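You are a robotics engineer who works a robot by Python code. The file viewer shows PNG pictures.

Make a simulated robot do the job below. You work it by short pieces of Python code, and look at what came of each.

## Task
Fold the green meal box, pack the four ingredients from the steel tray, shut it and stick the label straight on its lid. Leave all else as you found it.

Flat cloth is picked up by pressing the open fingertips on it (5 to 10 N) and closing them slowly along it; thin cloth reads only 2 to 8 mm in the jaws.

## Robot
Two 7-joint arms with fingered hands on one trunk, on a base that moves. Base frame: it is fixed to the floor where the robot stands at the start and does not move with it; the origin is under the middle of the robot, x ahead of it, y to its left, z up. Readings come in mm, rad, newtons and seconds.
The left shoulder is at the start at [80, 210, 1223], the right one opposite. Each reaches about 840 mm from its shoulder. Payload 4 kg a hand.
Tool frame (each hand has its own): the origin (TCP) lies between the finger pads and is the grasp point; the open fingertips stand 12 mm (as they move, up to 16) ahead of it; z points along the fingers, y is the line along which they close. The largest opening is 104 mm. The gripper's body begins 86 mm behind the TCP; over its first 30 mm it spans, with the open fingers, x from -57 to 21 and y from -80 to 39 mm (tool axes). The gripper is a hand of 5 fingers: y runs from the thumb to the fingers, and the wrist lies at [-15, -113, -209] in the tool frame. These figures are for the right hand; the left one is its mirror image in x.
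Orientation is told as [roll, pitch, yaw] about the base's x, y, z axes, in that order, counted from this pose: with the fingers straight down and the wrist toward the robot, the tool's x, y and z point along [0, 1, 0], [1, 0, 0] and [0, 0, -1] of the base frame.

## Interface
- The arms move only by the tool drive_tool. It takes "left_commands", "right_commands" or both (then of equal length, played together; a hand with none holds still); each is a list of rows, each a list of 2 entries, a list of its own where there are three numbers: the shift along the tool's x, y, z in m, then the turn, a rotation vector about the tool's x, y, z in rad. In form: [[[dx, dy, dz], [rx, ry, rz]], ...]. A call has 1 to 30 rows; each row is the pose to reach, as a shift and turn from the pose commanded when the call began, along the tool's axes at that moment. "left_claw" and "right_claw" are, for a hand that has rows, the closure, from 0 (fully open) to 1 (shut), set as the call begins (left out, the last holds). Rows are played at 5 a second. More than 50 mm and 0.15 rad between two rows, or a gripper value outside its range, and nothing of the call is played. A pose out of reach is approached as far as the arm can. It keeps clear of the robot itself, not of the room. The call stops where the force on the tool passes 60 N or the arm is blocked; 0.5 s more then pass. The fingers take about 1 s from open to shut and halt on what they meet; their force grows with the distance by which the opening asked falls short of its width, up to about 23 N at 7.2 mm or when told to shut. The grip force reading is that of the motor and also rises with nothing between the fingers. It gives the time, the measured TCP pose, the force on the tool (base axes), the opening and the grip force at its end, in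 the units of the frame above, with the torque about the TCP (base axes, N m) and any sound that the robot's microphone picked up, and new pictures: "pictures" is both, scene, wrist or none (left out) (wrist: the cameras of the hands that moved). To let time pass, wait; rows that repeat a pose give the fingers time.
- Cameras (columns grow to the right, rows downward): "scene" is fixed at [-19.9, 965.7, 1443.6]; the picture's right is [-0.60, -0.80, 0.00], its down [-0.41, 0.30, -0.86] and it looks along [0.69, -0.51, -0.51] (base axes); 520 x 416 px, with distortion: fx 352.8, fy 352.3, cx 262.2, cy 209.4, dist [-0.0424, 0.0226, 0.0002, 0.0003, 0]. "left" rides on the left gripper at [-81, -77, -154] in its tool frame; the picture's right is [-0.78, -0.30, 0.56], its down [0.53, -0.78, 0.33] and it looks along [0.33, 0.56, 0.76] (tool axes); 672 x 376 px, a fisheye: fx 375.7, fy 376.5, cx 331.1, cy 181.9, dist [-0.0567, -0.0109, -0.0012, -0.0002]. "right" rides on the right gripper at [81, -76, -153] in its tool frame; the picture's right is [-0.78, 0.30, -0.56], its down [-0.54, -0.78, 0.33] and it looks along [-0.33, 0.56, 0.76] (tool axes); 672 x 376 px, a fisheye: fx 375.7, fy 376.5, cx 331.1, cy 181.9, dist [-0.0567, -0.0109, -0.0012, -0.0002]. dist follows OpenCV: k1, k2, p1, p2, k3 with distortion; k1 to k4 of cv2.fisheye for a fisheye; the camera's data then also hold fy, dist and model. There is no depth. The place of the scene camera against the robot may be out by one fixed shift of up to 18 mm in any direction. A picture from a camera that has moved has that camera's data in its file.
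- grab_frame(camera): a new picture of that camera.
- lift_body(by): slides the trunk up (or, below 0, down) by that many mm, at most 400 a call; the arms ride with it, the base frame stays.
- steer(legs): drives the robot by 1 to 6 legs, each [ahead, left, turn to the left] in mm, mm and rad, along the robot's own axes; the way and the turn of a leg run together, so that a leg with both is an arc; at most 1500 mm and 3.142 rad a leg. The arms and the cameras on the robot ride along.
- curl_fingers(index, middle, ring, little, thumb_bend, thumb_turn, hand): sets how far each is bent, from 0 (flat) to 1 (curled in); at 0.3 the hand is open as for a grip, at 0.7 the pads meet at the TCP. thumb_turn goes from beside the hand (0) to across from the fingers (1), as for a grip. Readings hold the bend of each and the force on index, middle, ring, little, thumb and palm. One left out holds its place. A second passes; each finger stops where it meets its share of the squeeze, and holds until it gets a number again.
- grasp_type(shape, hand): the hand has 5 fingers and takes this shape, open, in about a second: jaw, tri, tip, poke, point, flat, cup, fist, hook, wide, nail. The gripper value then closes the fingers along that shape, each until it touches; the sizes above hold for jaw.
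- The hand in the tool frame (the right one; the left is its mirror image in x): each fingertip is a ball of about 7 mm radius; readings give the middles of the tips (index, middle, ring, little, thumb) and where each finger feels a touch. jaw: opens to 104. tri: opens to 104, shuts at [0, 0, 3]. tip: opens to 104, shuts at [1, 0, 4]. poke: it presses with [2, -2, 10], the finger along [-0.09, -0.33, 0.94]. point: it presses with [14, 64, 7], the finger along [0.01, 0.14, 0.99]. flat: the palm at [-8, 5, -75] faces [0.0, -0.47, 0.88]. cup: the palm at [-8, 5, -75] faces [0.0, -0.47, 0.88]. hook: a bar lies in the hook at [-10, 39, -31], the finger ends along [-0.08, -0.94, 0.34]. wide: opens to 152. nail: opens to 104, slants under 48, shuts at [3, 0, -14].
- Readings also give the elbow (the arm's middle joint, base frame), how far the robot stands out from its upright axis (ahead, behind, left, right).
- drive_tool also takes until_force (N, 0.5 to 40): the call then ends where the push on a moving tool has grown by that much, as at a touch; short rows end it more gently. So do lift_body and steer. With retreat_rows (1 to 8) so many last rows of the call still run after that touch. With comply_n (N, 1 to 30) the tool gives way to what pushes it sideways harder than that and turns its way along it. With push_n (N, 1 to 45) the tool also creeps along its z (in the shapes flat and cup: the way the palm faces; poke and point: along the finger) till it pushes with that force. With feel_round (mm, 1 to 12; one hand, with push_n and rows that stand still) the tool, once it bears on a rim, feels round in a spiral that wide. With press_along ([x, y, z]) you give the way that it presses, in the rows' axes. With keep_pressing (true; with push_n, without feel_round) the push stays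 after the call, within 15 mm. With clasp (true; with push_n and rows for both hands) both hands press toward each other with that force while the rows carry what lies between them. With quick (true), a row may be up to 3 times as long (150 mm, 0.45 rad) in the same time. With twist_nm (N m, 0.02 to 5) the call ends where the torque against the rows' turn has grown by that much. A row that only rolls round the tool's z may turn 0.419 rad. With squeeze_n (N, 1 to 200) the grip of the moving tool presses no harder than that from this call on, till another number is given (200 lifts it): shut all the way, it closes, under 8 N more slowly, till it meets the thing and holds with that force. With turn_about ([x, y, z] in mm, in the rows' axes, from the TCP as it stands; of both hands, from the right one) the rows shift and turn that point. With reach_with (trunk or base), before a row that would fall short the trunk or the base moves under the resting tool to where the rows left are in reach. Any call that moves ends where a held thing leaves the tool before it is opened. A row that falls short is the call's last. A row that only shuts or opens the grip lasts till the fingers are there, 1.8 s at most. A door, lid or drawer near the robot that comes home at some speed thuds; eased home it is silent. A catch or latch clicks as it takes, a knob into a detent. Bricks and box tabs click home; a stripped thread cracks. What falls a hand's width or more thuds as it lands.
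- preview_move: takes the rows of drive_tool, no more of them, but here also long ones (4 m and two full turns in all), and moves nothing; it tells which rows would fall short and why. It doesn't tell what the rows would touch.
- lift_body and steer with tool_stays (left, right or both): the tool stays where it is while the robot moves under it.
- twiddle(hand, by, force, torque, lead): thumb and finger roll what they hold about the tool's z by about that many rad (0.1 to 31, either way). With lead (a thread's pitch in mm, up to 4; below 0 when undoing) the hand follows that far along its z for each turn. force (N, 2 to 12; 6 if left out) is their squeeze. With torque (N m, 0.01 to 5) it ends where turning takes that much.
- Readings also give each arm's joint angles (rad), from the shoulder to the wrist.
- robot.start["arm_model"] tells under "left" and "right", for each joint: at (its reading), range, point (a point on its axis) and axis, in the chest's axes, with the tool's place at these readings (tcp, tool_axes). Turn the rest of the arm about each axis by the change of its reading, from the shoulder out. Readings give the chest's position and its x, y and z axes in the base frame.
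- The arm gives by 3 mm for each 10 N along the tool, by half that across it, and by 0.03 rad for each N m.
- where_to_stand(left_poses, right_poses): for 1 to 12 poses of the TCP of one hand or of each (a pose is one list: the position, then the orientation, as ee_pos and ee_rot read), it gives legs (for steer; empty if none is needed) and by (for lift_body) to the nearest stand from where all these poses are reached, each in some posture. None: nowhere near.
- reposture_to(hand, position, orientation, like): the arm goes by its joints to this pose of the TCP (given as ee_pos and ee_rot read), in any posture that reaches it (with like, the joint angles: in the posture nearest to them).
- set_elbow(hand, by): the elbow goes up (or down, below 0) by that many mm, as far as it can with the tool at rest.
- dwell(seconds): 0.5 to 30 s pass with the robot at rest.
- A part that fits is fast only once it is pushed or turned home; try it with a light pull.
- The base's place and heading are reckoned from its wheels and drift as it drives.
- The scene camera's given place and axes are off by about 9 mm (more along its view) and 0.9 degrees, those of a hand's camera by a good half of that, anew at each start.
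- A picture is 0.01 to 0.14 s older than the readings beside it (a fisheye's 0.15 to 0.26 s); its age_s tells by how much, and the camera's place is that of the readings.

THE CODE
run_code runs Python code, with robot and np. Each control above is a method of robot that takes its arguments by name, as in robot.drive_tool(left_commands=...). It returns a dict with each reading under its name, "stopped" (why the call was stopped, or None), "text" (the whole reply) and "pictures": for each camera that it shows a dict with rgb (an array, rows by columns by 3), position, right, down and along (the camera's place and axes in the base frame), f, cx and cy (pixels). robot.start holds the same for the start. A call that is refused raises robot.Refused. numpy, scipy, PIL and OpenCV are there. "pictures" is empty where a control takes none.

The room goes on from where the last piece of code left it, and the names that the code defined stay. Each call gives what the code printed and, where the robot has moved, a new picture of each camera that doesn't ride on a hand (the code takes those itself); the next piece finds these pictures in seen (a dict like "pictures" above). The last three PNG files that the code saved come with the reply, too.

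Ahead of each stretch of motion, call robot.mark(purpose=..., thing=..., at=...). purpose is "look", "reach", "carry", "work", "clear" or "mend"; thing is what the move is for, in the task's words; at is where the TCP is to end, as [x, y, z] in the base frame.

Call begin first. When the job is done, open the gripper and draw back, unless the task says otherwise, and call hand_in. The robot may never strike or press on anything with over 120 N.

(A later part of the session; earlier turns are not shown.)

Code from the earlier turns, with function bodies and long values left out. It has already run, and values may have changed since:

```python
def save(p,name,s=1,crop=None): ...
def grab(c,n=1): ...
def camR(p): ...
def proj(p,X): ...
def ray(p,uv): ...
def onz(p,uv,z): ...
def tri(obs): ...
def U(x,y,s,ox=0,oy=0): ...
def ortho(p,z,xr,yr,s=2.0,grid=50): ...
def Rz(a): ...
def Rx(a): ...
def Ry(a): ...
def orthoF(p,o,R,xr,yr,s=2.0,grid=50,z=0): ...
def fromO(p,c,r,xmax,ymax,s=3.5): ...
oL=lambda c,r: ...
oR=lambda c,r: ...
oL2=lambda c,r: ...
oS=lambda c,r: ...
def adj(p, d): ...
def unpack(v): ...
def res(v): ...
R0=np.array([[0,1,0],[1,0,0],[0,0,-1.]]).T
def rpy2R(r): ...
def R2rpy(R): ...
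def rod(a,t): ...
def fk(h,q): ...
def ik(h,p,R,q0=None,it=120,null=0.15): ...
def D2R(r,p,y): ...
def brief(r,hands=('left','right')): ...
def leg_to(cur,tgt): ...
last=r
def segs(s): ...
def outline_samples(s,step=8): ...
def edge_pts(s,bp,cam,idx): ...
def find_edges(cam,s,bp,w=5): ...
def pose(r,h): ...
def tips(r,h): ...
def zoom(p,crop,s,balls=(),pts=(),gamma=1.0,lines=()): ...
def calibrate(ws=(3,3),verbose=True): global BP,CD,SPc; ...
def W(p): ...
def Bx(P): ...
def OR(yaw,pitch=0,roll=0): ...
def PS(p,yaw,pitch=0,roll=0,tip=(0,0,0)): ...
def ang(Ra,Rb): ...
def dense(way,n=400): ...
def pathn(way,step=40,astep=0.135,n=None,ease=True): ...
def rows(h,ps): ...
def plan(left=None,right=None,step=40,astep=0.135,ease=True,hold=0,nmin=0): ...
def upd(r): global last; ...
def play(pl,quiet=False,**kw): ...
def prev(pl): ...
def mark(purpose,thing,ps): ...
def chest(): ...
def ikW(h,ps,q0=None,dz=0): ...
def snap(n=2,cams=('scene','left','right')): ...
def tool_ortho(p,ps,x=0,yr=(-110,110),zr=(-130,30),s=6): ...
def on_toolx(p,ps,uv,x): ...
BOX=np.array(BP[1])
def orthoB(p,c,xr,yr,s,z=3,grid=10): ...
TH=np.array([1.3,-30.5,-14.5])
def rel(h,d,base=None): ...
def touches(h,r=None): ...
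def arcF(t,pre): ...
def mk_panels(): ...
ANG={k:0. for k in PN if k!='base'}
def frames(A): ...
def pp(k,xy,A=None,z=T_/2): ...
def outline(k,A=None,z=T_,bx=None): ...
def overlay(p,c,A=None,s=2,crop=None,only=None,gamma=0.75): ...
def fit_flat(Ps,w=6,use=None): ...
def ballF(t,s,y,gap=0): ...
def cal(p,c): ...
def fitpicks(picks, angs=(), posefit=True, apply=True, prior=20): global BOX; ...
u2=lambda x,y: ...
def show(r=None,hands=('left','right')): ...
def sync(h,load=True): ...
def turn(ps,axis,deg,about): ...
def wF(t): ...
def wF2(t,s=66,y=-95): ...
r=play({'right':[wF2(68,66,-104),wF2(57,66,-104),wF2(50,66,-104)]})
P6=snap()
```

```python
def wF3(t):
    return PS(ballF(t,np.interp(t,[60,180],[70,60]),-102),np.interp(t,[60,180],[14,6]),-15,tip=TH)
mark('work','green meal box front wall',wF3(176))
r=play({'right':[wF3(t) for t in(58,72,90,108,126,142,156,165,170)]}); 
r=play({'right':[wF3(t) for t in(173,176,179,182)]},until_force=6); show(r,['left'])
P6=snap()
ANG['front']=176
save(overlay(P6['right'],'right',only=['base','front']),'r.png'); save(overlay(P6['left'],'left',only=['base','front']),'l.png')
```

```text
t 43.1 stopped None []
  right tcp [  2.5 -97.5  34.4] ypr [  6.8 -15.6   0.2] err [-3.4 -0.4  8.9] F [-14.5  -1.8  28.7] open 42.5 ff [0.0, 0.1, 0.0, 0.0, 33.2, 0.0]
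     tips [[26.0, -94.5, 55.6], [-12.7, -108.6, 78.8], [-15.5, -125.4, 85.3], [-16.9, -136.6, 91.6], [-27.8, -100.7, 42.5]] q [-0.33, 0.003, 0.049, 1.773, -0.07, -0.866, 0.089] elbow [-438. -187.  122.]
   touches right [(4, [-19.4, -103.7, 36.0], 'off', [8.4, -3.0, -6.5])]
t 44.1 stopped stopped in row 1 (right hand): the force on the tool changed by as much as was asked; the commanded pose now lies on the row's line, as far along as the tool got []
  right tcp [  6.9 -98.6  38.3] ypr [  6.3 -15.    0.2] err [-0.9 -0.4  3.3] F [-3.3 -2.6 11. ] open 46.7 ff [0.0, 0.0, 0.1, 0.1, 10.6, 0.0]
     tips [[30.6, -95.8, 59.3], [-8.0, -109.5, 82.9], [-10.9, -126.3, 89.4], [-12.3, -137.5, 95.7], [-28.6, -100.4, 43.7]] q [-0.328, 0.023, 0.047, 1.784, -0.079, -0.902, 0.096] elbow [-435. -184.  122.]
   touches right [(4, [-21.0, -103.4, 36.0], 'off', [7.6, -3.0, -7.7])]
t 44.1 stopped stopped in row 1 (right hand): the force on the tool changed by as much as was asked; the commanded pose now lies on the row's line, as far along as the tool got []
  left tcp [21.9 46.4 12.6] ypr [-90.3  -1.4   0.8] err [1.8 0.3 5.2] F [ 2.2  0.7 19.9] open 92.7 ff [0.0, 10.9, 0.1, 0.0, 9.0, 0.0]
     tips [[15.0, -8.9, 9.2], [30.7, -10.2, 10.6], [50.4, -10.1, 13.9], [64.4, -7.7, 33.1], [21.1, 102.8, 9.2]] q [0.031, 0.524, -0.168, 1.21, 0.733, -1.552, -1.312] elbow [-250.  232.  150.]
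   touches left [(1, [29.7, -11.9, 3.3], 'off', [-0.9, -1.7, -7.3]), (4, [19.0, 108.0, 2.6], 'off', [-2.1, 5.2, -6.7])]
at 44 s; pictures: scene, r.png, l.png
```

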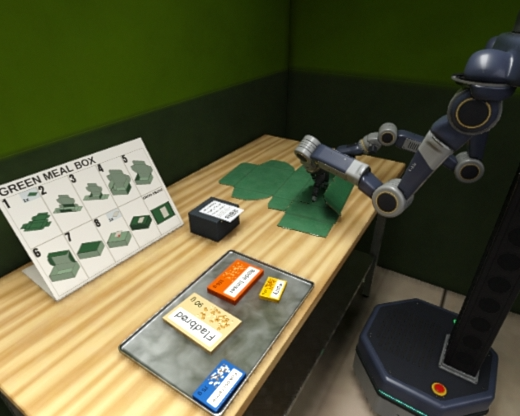

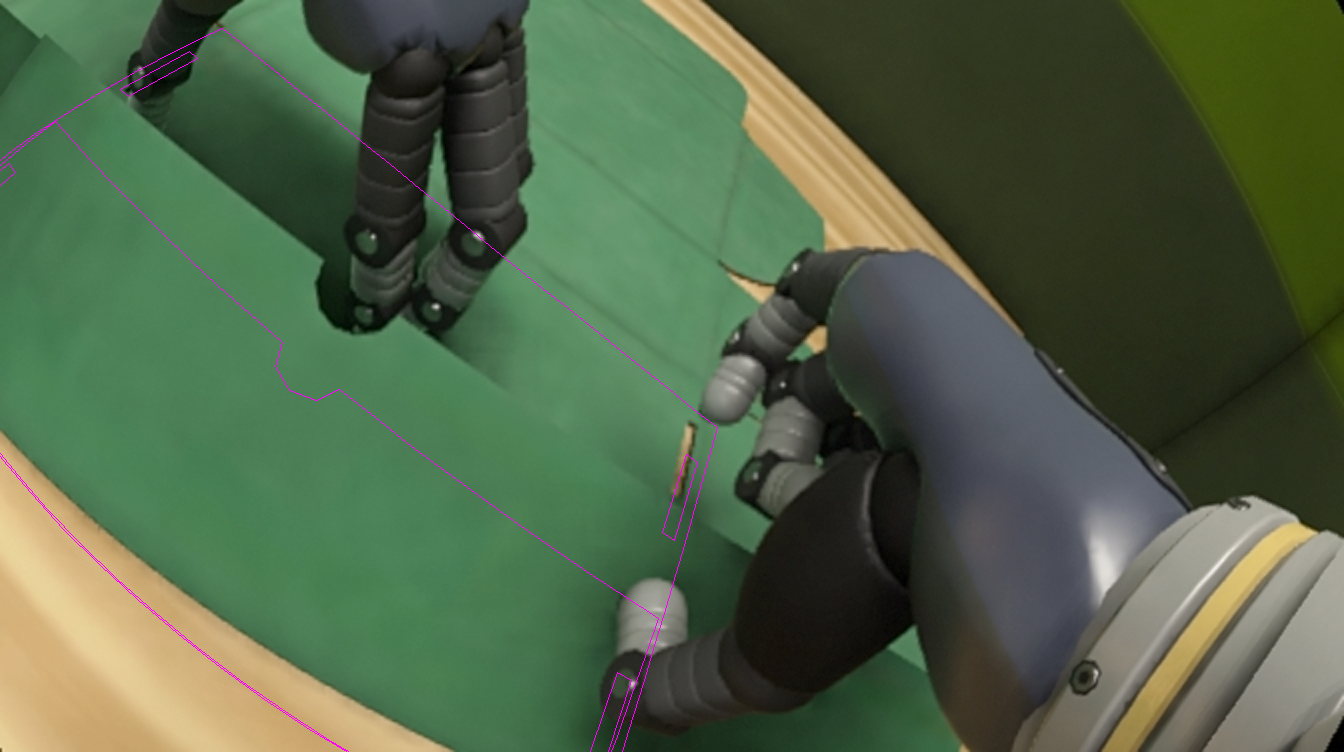

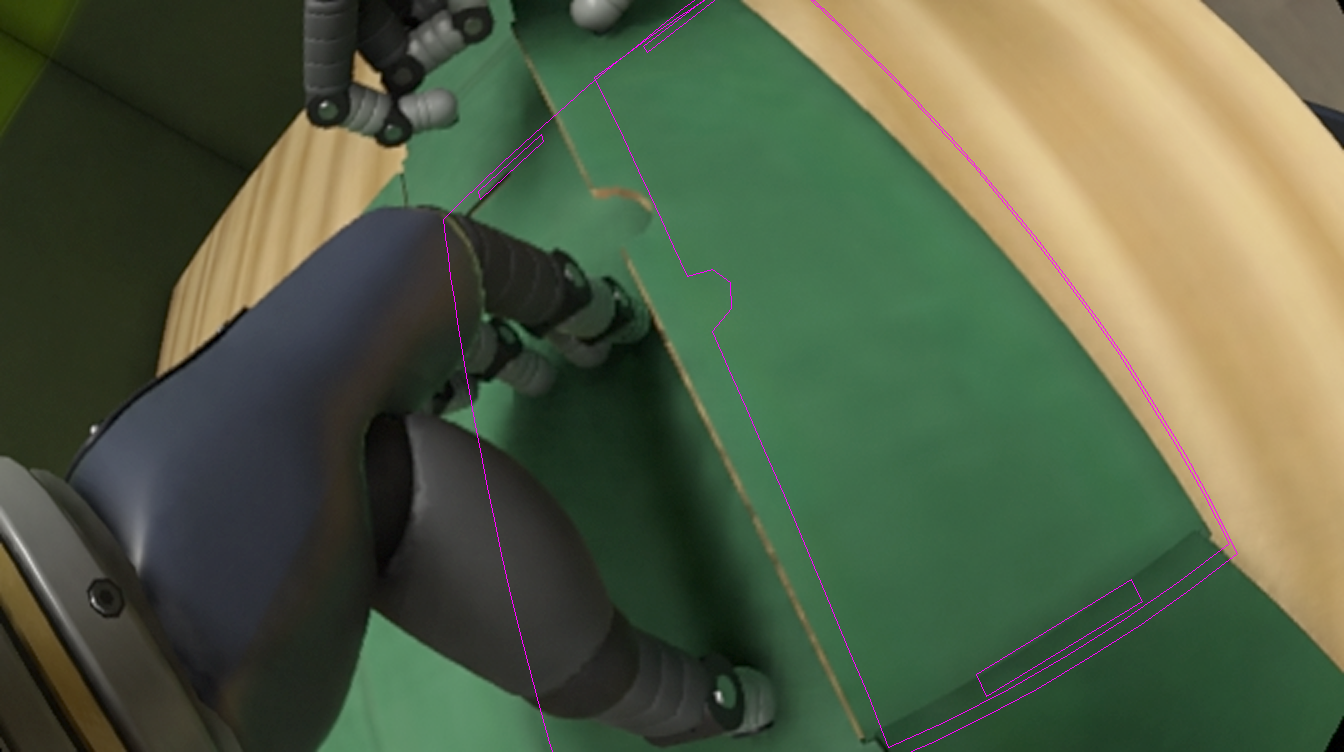

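```python
ANG['front']=148
pr6,pl6=P6['right'],P6['left']
pk=[('left',pl6,'front',(-169.4,10.5),0,u2(629,253)),('left',pl6,'front',(-169.4,-10.5),0,u2(595,193)),('left',pl6,'front',(-169.4,125),0,u2(866,738)),('left',pl6,'front',(-87,125),0,u2(1200,533)),('left',pl6,'base',(27.2,-121.3),3,u2(509,176)),
('right',pr6,'base',(64.3,-121.3),3,u2(692,423)),('right',pr6,'lid',(340,-117.5),3,u2(744,128)),('right',pr6,'lid',(170,-117.5),3,u2(721,262)),('right',pr6,'front',(-169.4,125),0,u2(45,35)),('right',pr6,'front',(-169.4,10.5),0,u2(325,260))]
fitpicks(pk,['front'])
save(overlay(P6['right'],'right'),'r.png'); save(overlay(P6['left'],'left'),'l.png'); save(overlay(P6['scene'],'scene',s=6,crop=(210,110,430,260)),'s.png')
show()
```

```text
shift [10.79 -0.49] turn 3.93 {'front': 147.6} res [3.2 2.1 1.2 9.4 3.2 3.1 3.1 0.8 1.8 1.7]
t 44.1 stopped stopped in row 1 (right hand): the force on the tool changed by as much as was asked; the commanded pose now lies on the row's line, as far along as the tool got []
  left tcp [14.3 46.  12.6] ypr [-94.2  -1.4   0.8] err [1.8 0.2 5.2] F [ 2.3  0.5 19.9] open 92.7 ff [0.0, 10.9, 0.1, 0.0, 9.0, 0.0]
     tips [[3.6, -8.7, 9.2], [19.2, -11.1, 10.6], [38.9, -12.2, 13.9], [53.0, -10.8, 33.1], [17.4, 102.4, 9.2]] q [0.031, 0.524, -0.168, 1.21, 0.733, -1.552, -1.312] elbow [-244.  249.  150.]
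   touches left [(1, [18.1, -12.7, 3.3], 'off', [-1.0, -1.6, -7.3]), (4, [15.6, 107.6, 2.6], 'off', [-1.7, 5.3, -6.7])]
  right tcp [-10.6 -97.6  38.3] ypr [  2.4 -15.    0.2] err [-1.  -0.4  3.3] F [-3.5 -2.4 11. ] open 46.7 ff [0.0, 0.0, 0.1, 0.1, 10.6, 0.0]
     tips [[13.2, -96.4, 59.3], [-26.2, -107.5, 82.9], [-30.3, -124.0, 89.4], [-32.5, -135.1, 95.7], [-46.1, -97.0, 43.7]] q [-0.328, 0.023, 0.047, 1.784, -0.079, -0.902, 0.096] elbow [-458. -153.  122.]
   touches right [(4, [-38.7, -100.5, 36.0], 'off', [7.4, -3.5, -7.7])]
at 44 s; pictures: r.png, l.png, s.png
```

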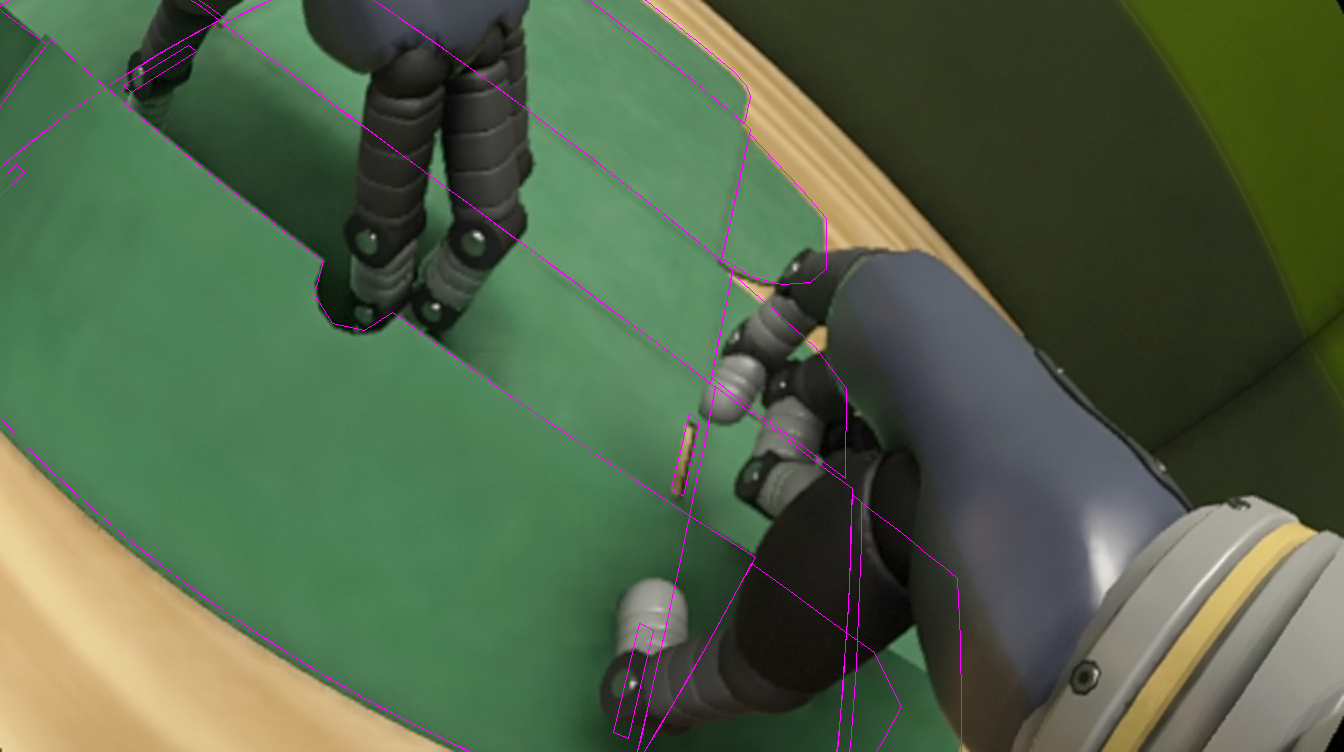

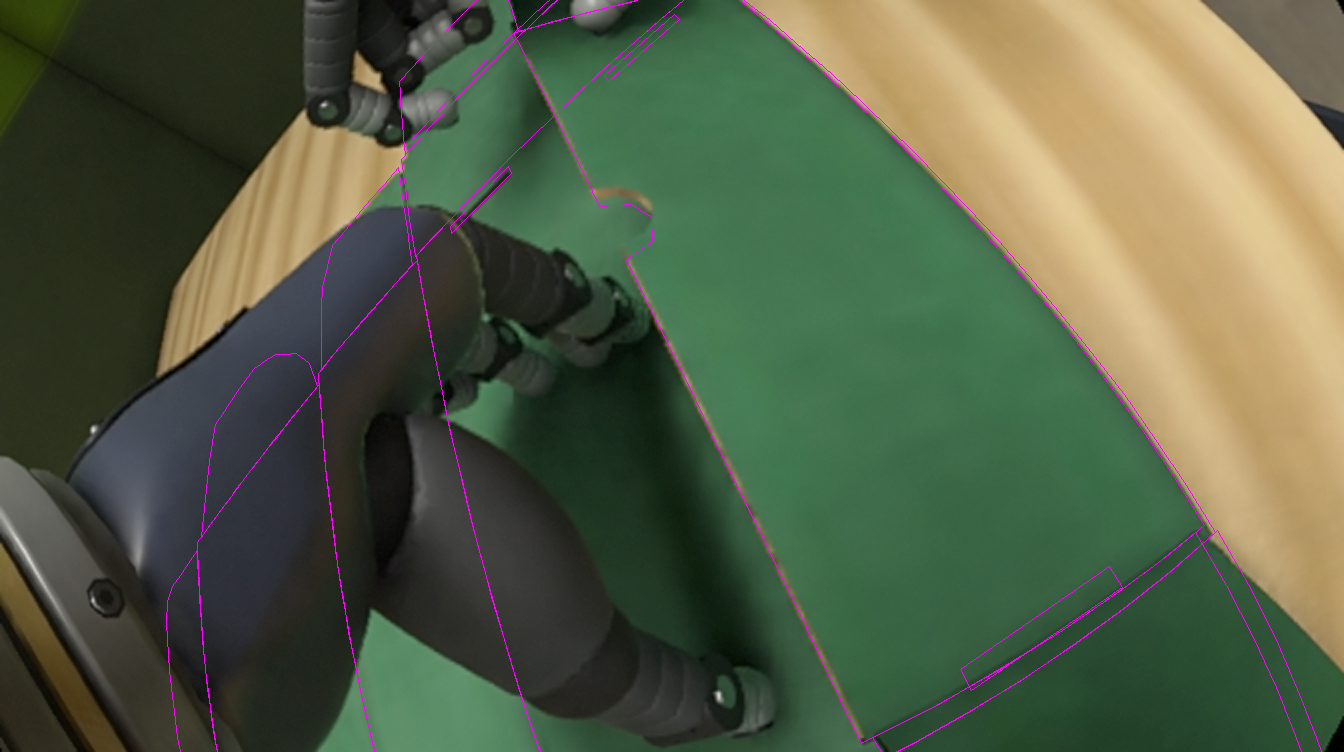

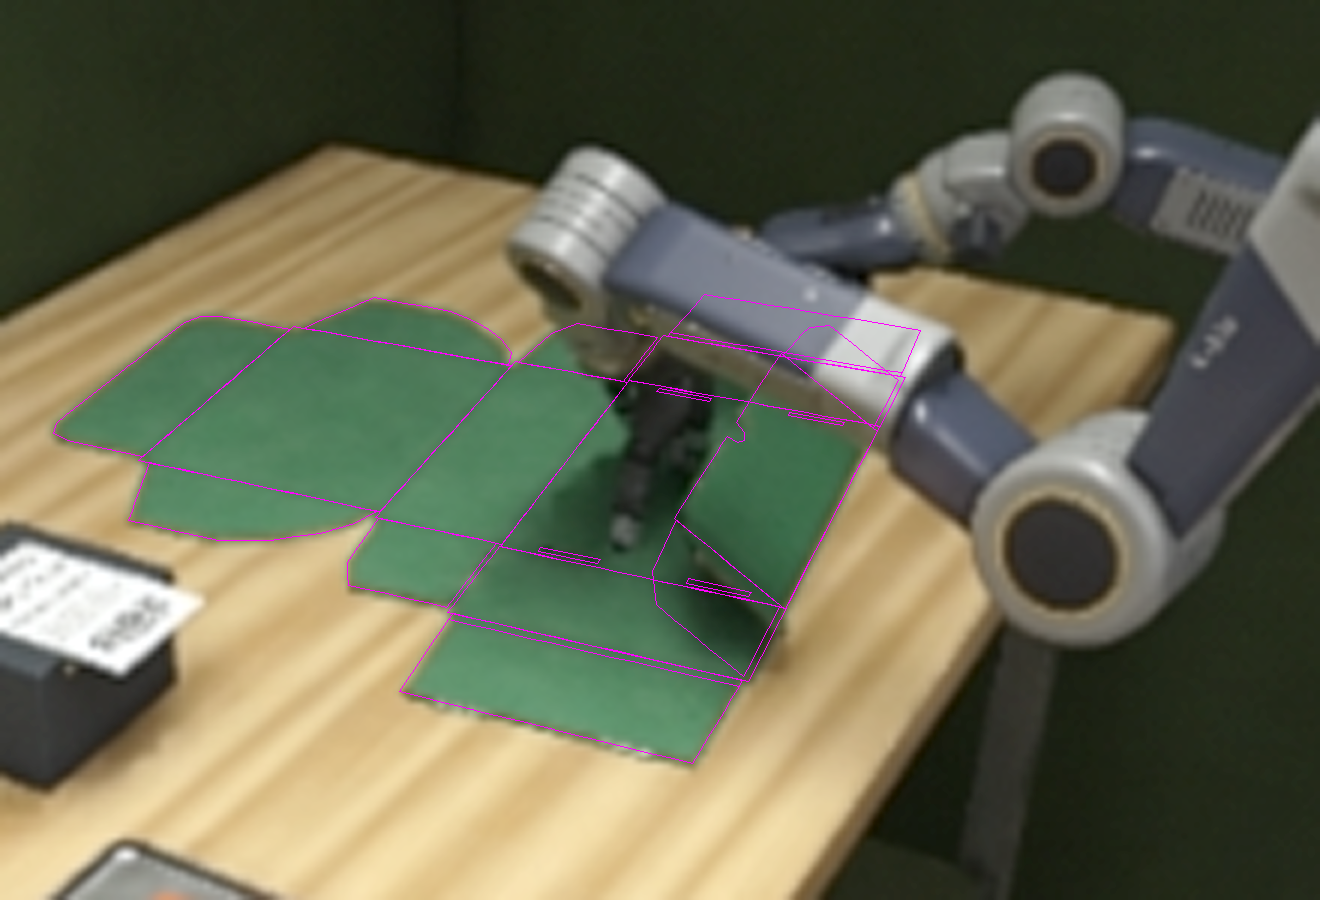

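```python
def wF2(t,s=64,y=-97): return PS(ballF(t,s,y),5,-15,tip=TH)
mark('clear','green meal box front wall',wF2(58))
r=play({'right':[wF2(142,60),wF2(130,61),wF2(114,62),wF2(98,63),wF2(82,64),wF2(68,65),wF2(58,66)]}); 
P6=snap()
ANG['front']=72
save(overlay(P6['right'],'right'),'r.png'); save(overlay(P6['left'],'left'),'l.png'); save(overlay(P6['scene'],'scene',s=6,crop=(210,110,430,260)),'s.png')
```

```text
t 46.0 stopped None []
  right tcp [-100.1  -95.8   45.8] ypr [  5.3 -14.4  -0.2] err [-3.3 -0.4 -0.5] F [0.2 0.2 0.5] open 43.1 ff [0.1, 0.1, 0.3, 0.0, 0.0, 0.1]
     tips [[-76.1, -93.4, 66.5], [-114.7, -106.2, 90.6], [-117.9, -122.8, 97.3], [-119.4, -134.0, 103.7], [-132.3, -97.4, 53.3]] q [-0.332, -0.281, 0.021, 2.058, -0.059, -0.881, 0.077] elbow [-547. -169.  138.]
at 46 s; pictures: scene, r.png, l.png, s.png
```

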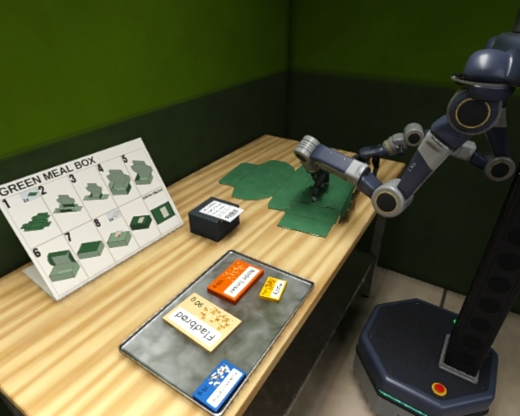

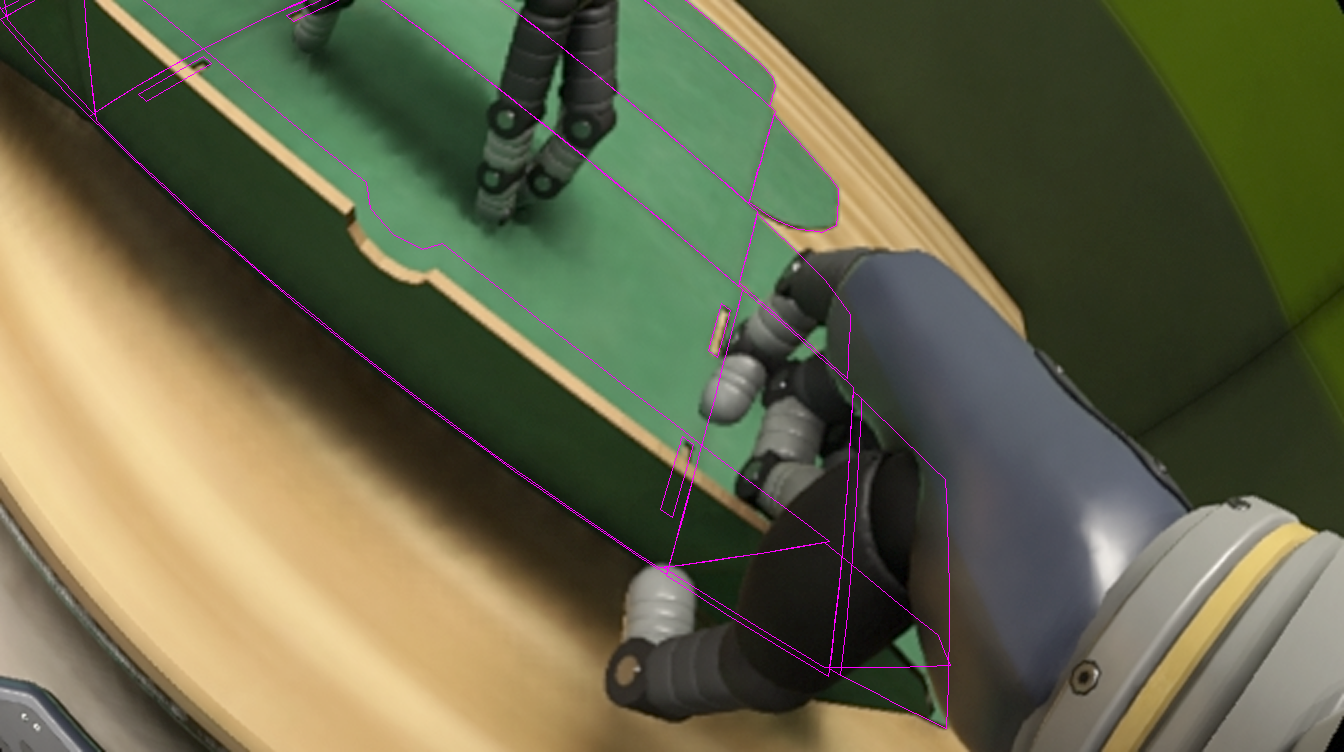

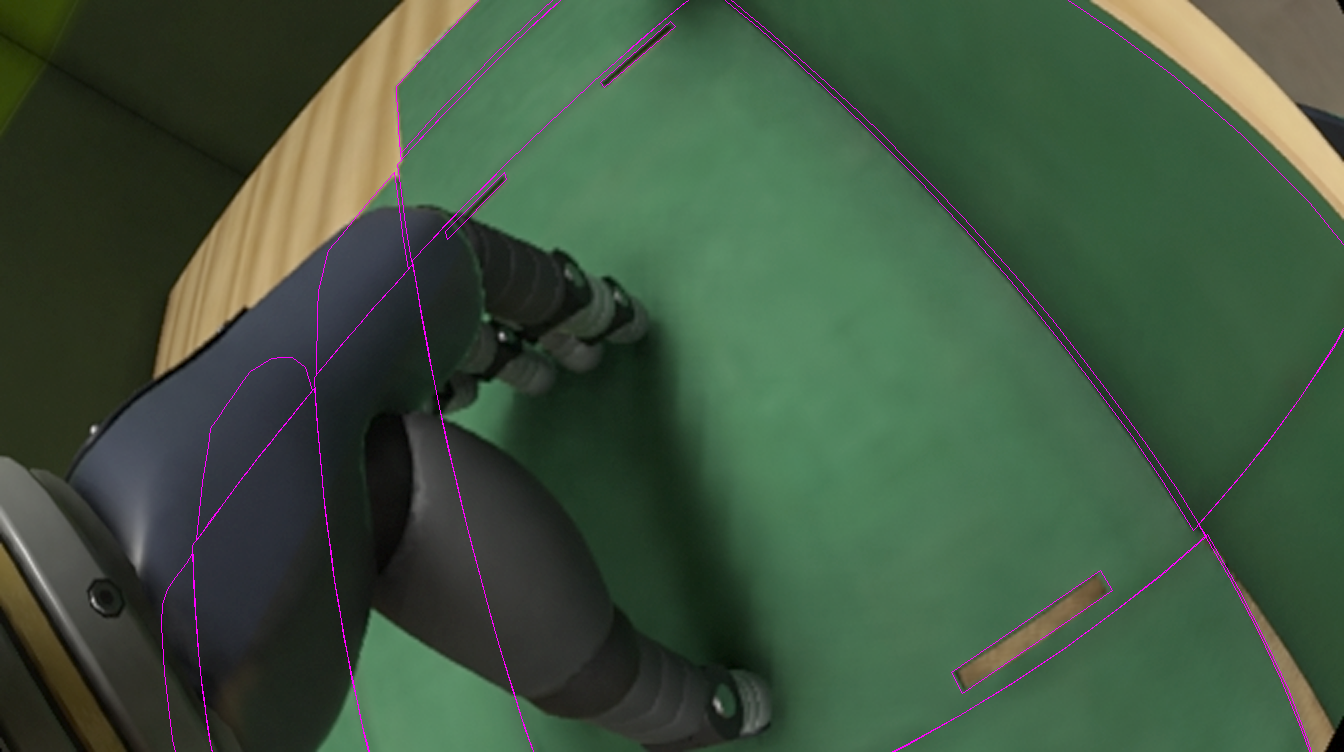

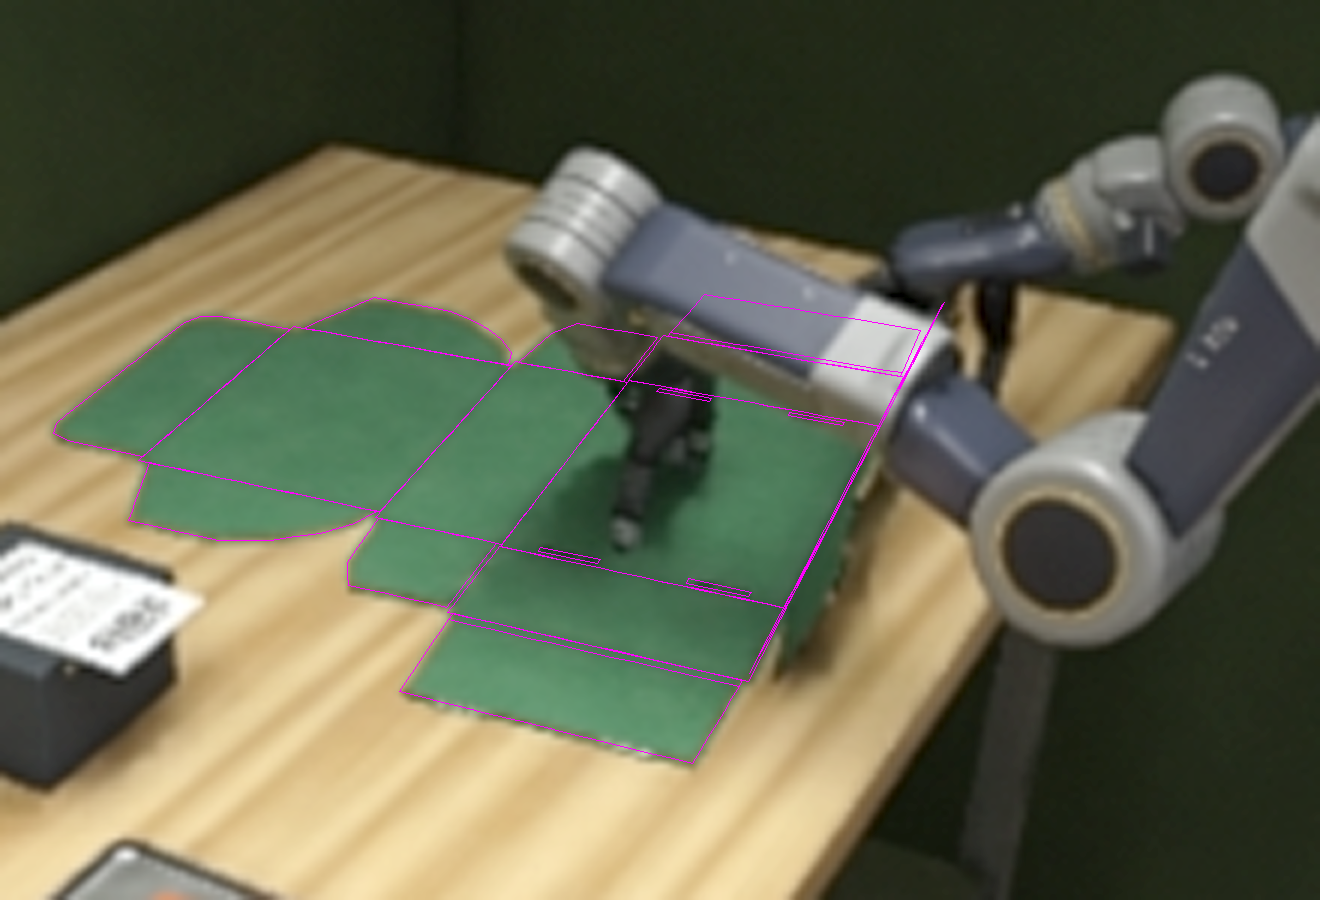

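```python
pl=plan(right=[rel('right',(-8,-2,22)),rel('right',(0,-15,62)),PS((-55,-150,105),55,-12)],step=35)
prev(pl)
mark('reach','green meal box base',pl['right'][-1])
r=play(pl)
r=upd(robot.grasp_type(shape='flat',hand='right')); print(r['right_fingertips'],r['right_bend']); show(r,['right'])
P7=snap()
save(overlay(P7['right'],'right'),'r.png'); save(overlay(P7['left'],'left'),'l.png'); save(overlay(P7['scene'],'scene',s=6,crop=(210,80,430,260)),'s.png')
```

```text
10 rows: every row is in reach
t 50.6 stopped None []
  right tcp [ -56.2 -150.3  102.9] ypr [ 55.2 -11.7   0.6] err [-1.2 -0.3 -2.1] F [-0.2  0.8 -0.4] open 43.1 ff [0.0, 0.0, 0.1, 0.0, 0.0, 0.1]
     tips [[-41.9, -129.7, 122.5], [-55.9, -166.8, 148.2], [-45.7, -178.8, 155.1], [-37.1, -187.8, 161.3], [-75.2, -175.6, 111.1]] q [-0.024, 0.354, 0.328, 1.695, 0.75, -1.799, -1.148] elbow [-356. -157.  133.]
[[11.4, 95.6, -22.6], [-11.0, 103.5, -16.6], [-32.4, 92.2, -18.2], [-55.5, 69.3, -29.2], [46.9, 51.4, -45.9]] [0.01, 0.02, 0.05, 0.11, 0.76, 0.26]
t 51.5 stopped None []
  right tcp [ -55.8 -150.2  102.8] ypr [ 55.2 -11.7   0.6] err [-0.8 -0.2 -2.2] F [-0.7  0.8 -0.1] open 95.9 ff [0.0, 0.1, 0.1, 0.1, 0.1, 0.0]
     tips [[-14.1, -70.8, 144.5], [9.4, -76.2, 140.0], [20.4, -97.7, 139.1], [25.4, -131.2, 145.0], [-70.5, -90.1, 158.7]] q [-0.026, 0.354, 0.328, 1.695, 0.75, -1.798, -1.147] elbow [-356. -157.  133.]
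at 52 s; pictures: scene, r.png, l.png, s.png
```

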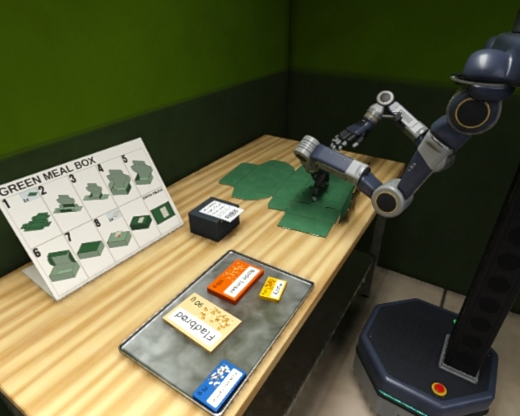

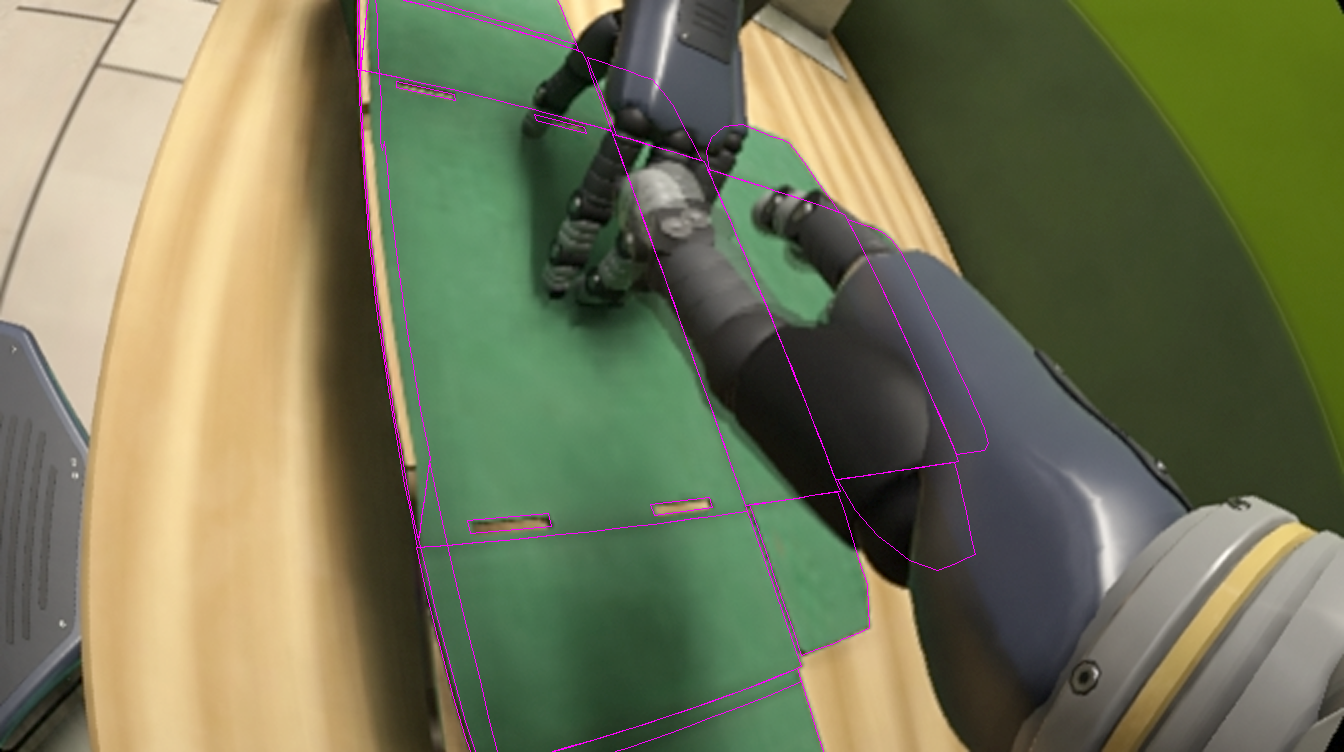

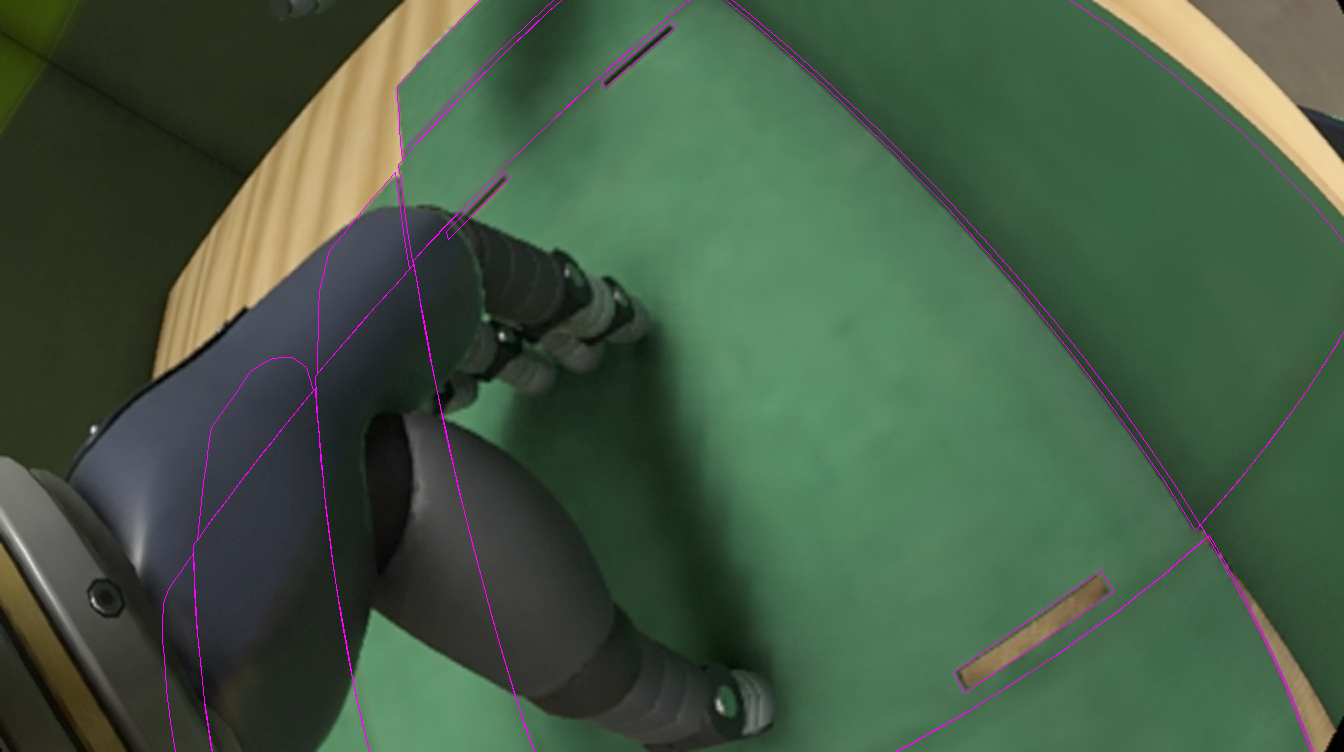

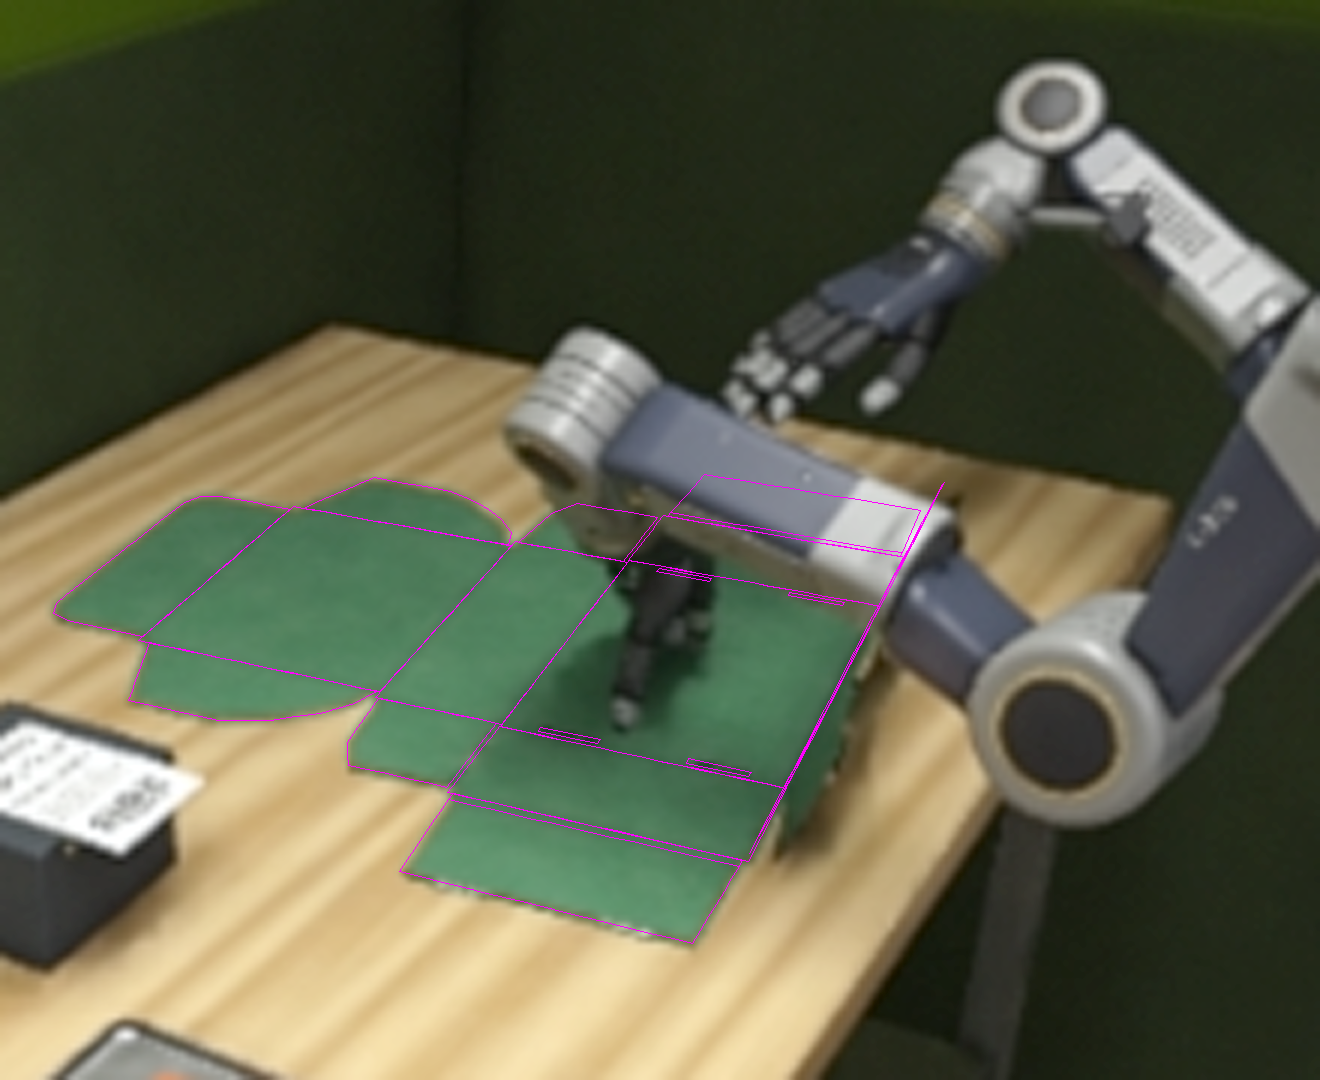

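```python
ANG['front']=64.5; ANG['efL']=-12; ANG['efR']=-12
MF=np.array([-11,103.5,-16.6])
def PSn(p,yaw,n,tip):
    # tool direction n points straight down; yaw as usual
    n=np.array(n,float)/np.linalg.norm(n); v=R0@n; ax=np.cross(v,[0,0,-1.]); Rt=rod(ax/np.linalg.norm(ax),np.arcsin(np.linalg.norm(ax)))
    R=Rz(BOX[3]+np.radians(yaw))@Rt@R0; return (W(p)-R@np.array(tip,float),R)
NF=(0.11,-0.33,0.937)
hold=PSn((20,0,10),78,NF,MF)
print(Bx(hold[0]+np.array(last['right_fingertips'])@hold[1].T).round(0),Bx(hold[0]+hold[1]@[81,-76,-153]),Bx(hold[0]+hold[1]@[-15,-113,-209]))
q,ep,er,pts=ikW('right',hold); print(q,ep,pts[3],pts[5])
c,A=chest(); BOXT=np.r_[(c+A@[432,0,0])[:2],800.2,np.arctan2(A[1,0],A[0,0])]; print(Bx(BOXT[:3]),np.degrees(BOXT[3]-BOX[3]))
sv=BOX.copy(); BOX=BOXT.copy()
IX=np.array([0,28.5,-14.1])
for ps in [PSn((20,0,10),78,NF,MF)]:
    q,ep,er,pts=ikW('right',ps); print('hold after',q,ep,pts[3],pts[5])
for dz in(0,-60,-120):
  for nm,ps in [('scoop',PS((325,162,8),-20,10,tip=IX)),('45',PS((255,162,170),-20,-10,tip=IX)),('90',PS((60,162,230),-20,-30,tip=IX)),('130',PS((-50,162,185),-20,-20,tip=IX))]:
    q,ep,er,pts=ikW('left',ps,dz=dz); print(dz,nm,q,round(ep),pts[3].round(0),pts[5].round(0))
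  q,ep,er,pts=ikW('right',PSn((20,0,10),78,NF,MF),dz=dz); print(dz,'hold',q,round(ep),pts[3].round(0),pts[5].round(0))
hov=PS((215,165,100),-25,0)
BOX=sv
sync('left')
pl=plan(left=[rel('left',(3,3,45)),PS((80,110,105),-65),hov],right=[PSn((15,-45,80),68,NF,MF),PSn((20,0,20),78,NF,MF)],step=40)
r=prev(pl)
```

```text
[[ -4.  -4.  11.]
 [ 20.   0.  10.]
 [ 38. -16.  10.]
 [ 55. -45.  15.]
 [-50. -44.  14.]] [-125.04 -186.63   68.48] [ -48.56 -259.33  119.33]
[ 0.44  0.5  -0.61  0.97  1.29 -1.31 -1.74] 0.033047810020700195 [-346.56 -235.27  151.24] [ -48.63 -259.71  119.51]
[-62.94  -2.74   0.  ] -9.246201449208666
hold after [ 0.39  0.1  -0.25  1.4   1.02 -1.39 -1.68] 0.00015232004835656252 [-346.38 -218.59  122.06] [ -48.63 -259.76  119.47]
0 scoop [ 0.    1.21 -0.07  0.05  0.28 -0.8  -0.46] 14 [-81. 213. 298.] [211. 211. 227.]
0 45 [ 0.39  0.82 -0.57  1.26  0.56 -1.15 -0.15] 0 [-166.  298.  206.] [ 97. 235. 338.]
0 90 [ 0.16  0.06  0.04  2.2   0.53 -1.2  -0.44] 0 [-357.  209.  122.] [-142.  251.  328.]
0 130 [-0.25 -0.38  0.43  2.46  0.55 -1.17 -0.38] 0 [-482.  234.  151.] [-233.  245.  320.]
0 hold [ 0.39  0.1  -0.25  1.4   1.02 -1.39 -1.68] 0 [-346. -219.  122.] [ -49. -260.  119.]
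-60 scoop [ 0.01  1.31 -0.09  0.05  0.28 -0.93 -0.43] 2 [-70. 214. 266.] [228. 212. 225.]
-60 45 [ 0.49  1.   -0.76  1.3   0.71 -1.22 -0.  ] 0 [-144.  336.  189.] [ 97. 235. 338.]
-60 90 [ 0.61  0.31 -0.46  2.26  0.54 -1.39 -0.19] 0 [-299.  260.   71.] [-142.  251.  328.]
-60 130 [ 0.16 -0.02  0.13  2.55  0.52 -1.62 -0.35] 3 [-381.  203.   63.] [-229.  246.  319.]
-60 hold [ 0.51  0.12 -0.38  1.58  1.01 -1.49 -1.5 ] 0 [-342. -226.   63.] [ -49. -260.  119.]
-120 scoop [ 0.03  1.31 -0.17  0.25  0.33 -1.12 -0.37] 0 [-70. 221. 208.] [231. 212. 225.]
-120 45 [ 0.52  1.18 -0.84  1.3   0.84 -1.27  0.09] 0 [-126.  359.  178.] [ 97. 235. 338.]
-120 90 [ 0.99  0.81 -0.91  2.27  0.75 -1.36  0.28] 0 [-253.  394.   88.] [-142.  251.  328.]
-120 130 [ 1.39  0.99 -1.18  2.55  0.97 -1.42  0.5 ] 7 [-328.  455.  130.] [-224.  248.  323.]
-120 hold [ 0.74  0.21 -0.66  1.72  1.08 -1.54 -1.29] 0 [-327. -251.    6.] [ -49. -260.  119.]
10 rows: every row is in reach
at 54 s; pictures: scene
```

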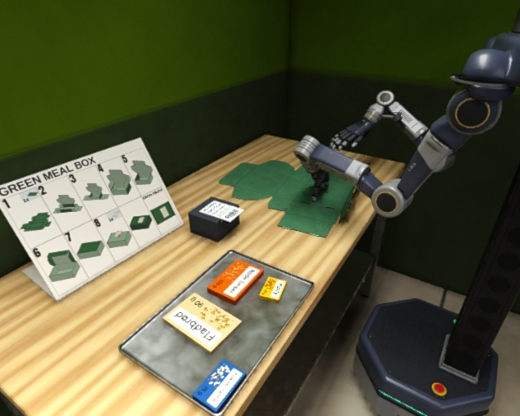

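```python
NF=(0.08,-0.19,0.98)
hold=PSn((5,0,10),84,NF,MF)
print(Bx(hold[0]+np.array(last['right_fingertips'])@hold[1].T).round(0),Bx(hold[0]+hold[1]@[81,-76,-153]),Bx(hold[0]+hold[1]@[-15,-113,-209]))
BOXT=np.r_[(c+A@[415,0,0])[:2],800.2,np.arctan2(A[1,0],A[0,0])]
sv=BOX.copy(); BOX=BOXT.copy(); hov=PS((235,175,85),-22,5)
q,ep,er,pts=ikW('left',PS((320,174,8),-20,9,tip=IX)); print(q,ep)
BOX=sv
pl=plan(left=[rel('left',(3,3,45)),PS((75,110,95),-65),hov],right=[PSn((5,-45,85),72,NF,MF),PSn((5,0,18),84,NF,MF)],step=40)
prev(pl)
mark('reach','green meal box base',pl['right'][-1])
r=play(pl)
r=upd(robot.grasp_type(shape='nail',hand='left'))
P7=snap(cams=('right',)); save(overlay(P7['right'],'right'),'r.png')
```

```text
[[-19.  -6.  13.]
 [  5.   0.  10.]
 [ 25. -14.  11.]
 [ 45. -41.  19.]
 [-60. -50.  24.]] [-116.72 -189.72  102.07] [ -30.71 -246.71  157.52]
[ 0.04  1.14 -0.09  0.17  0.31 -0.86 -0.48] 0.002010445171486749
11 rows: every row is in reach
t 58.7 stopped None []
  left tcp [180.1 137.4  78.4] ypr [-31.5   5.7  -0.1] err [-0.2  2.5 -6.6] F [-0.2  0.   0.5] open 99.0 ff [0.1, 0.0, 0.0, 0.1, 0.0, 0.0]
     tips [[223.1, 103.3, 68.3], [234.4, 118.2, 68.7], [242.9, 132.8, 72.3], [250.3, 144.9, 91.4], [131.5, 166.6, 82.1]] q [0.058, 0.806, -0.058, 1.033, 0.248, -1.328, -0.389] elbow [-175.  242.  200.]
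  right tcp [-15.4 -96.3 -22.7] ypr [ 84.4 -10.6  -3.8] err [-1.3  0.7 -3.9] F [0.4 0.5 0.4] open 0.0 ff [0.0, 0.1, 0.0, 0.2, 0.1, 0.1]
     tips [[-19.8, -5.0, 18.1], [3.8, 3.0, 17.0], [24.9, -9.0, 19.9], [43.4, -35.2, 29.2], [-53.9, -46.0, 30.6]] q [-0.049, 0.492, 0.183, 1.07, 0.744, -1.634, -1.742] elbow [-321. -163.  150.]
at 60 s; pictures: scene, r.png
```

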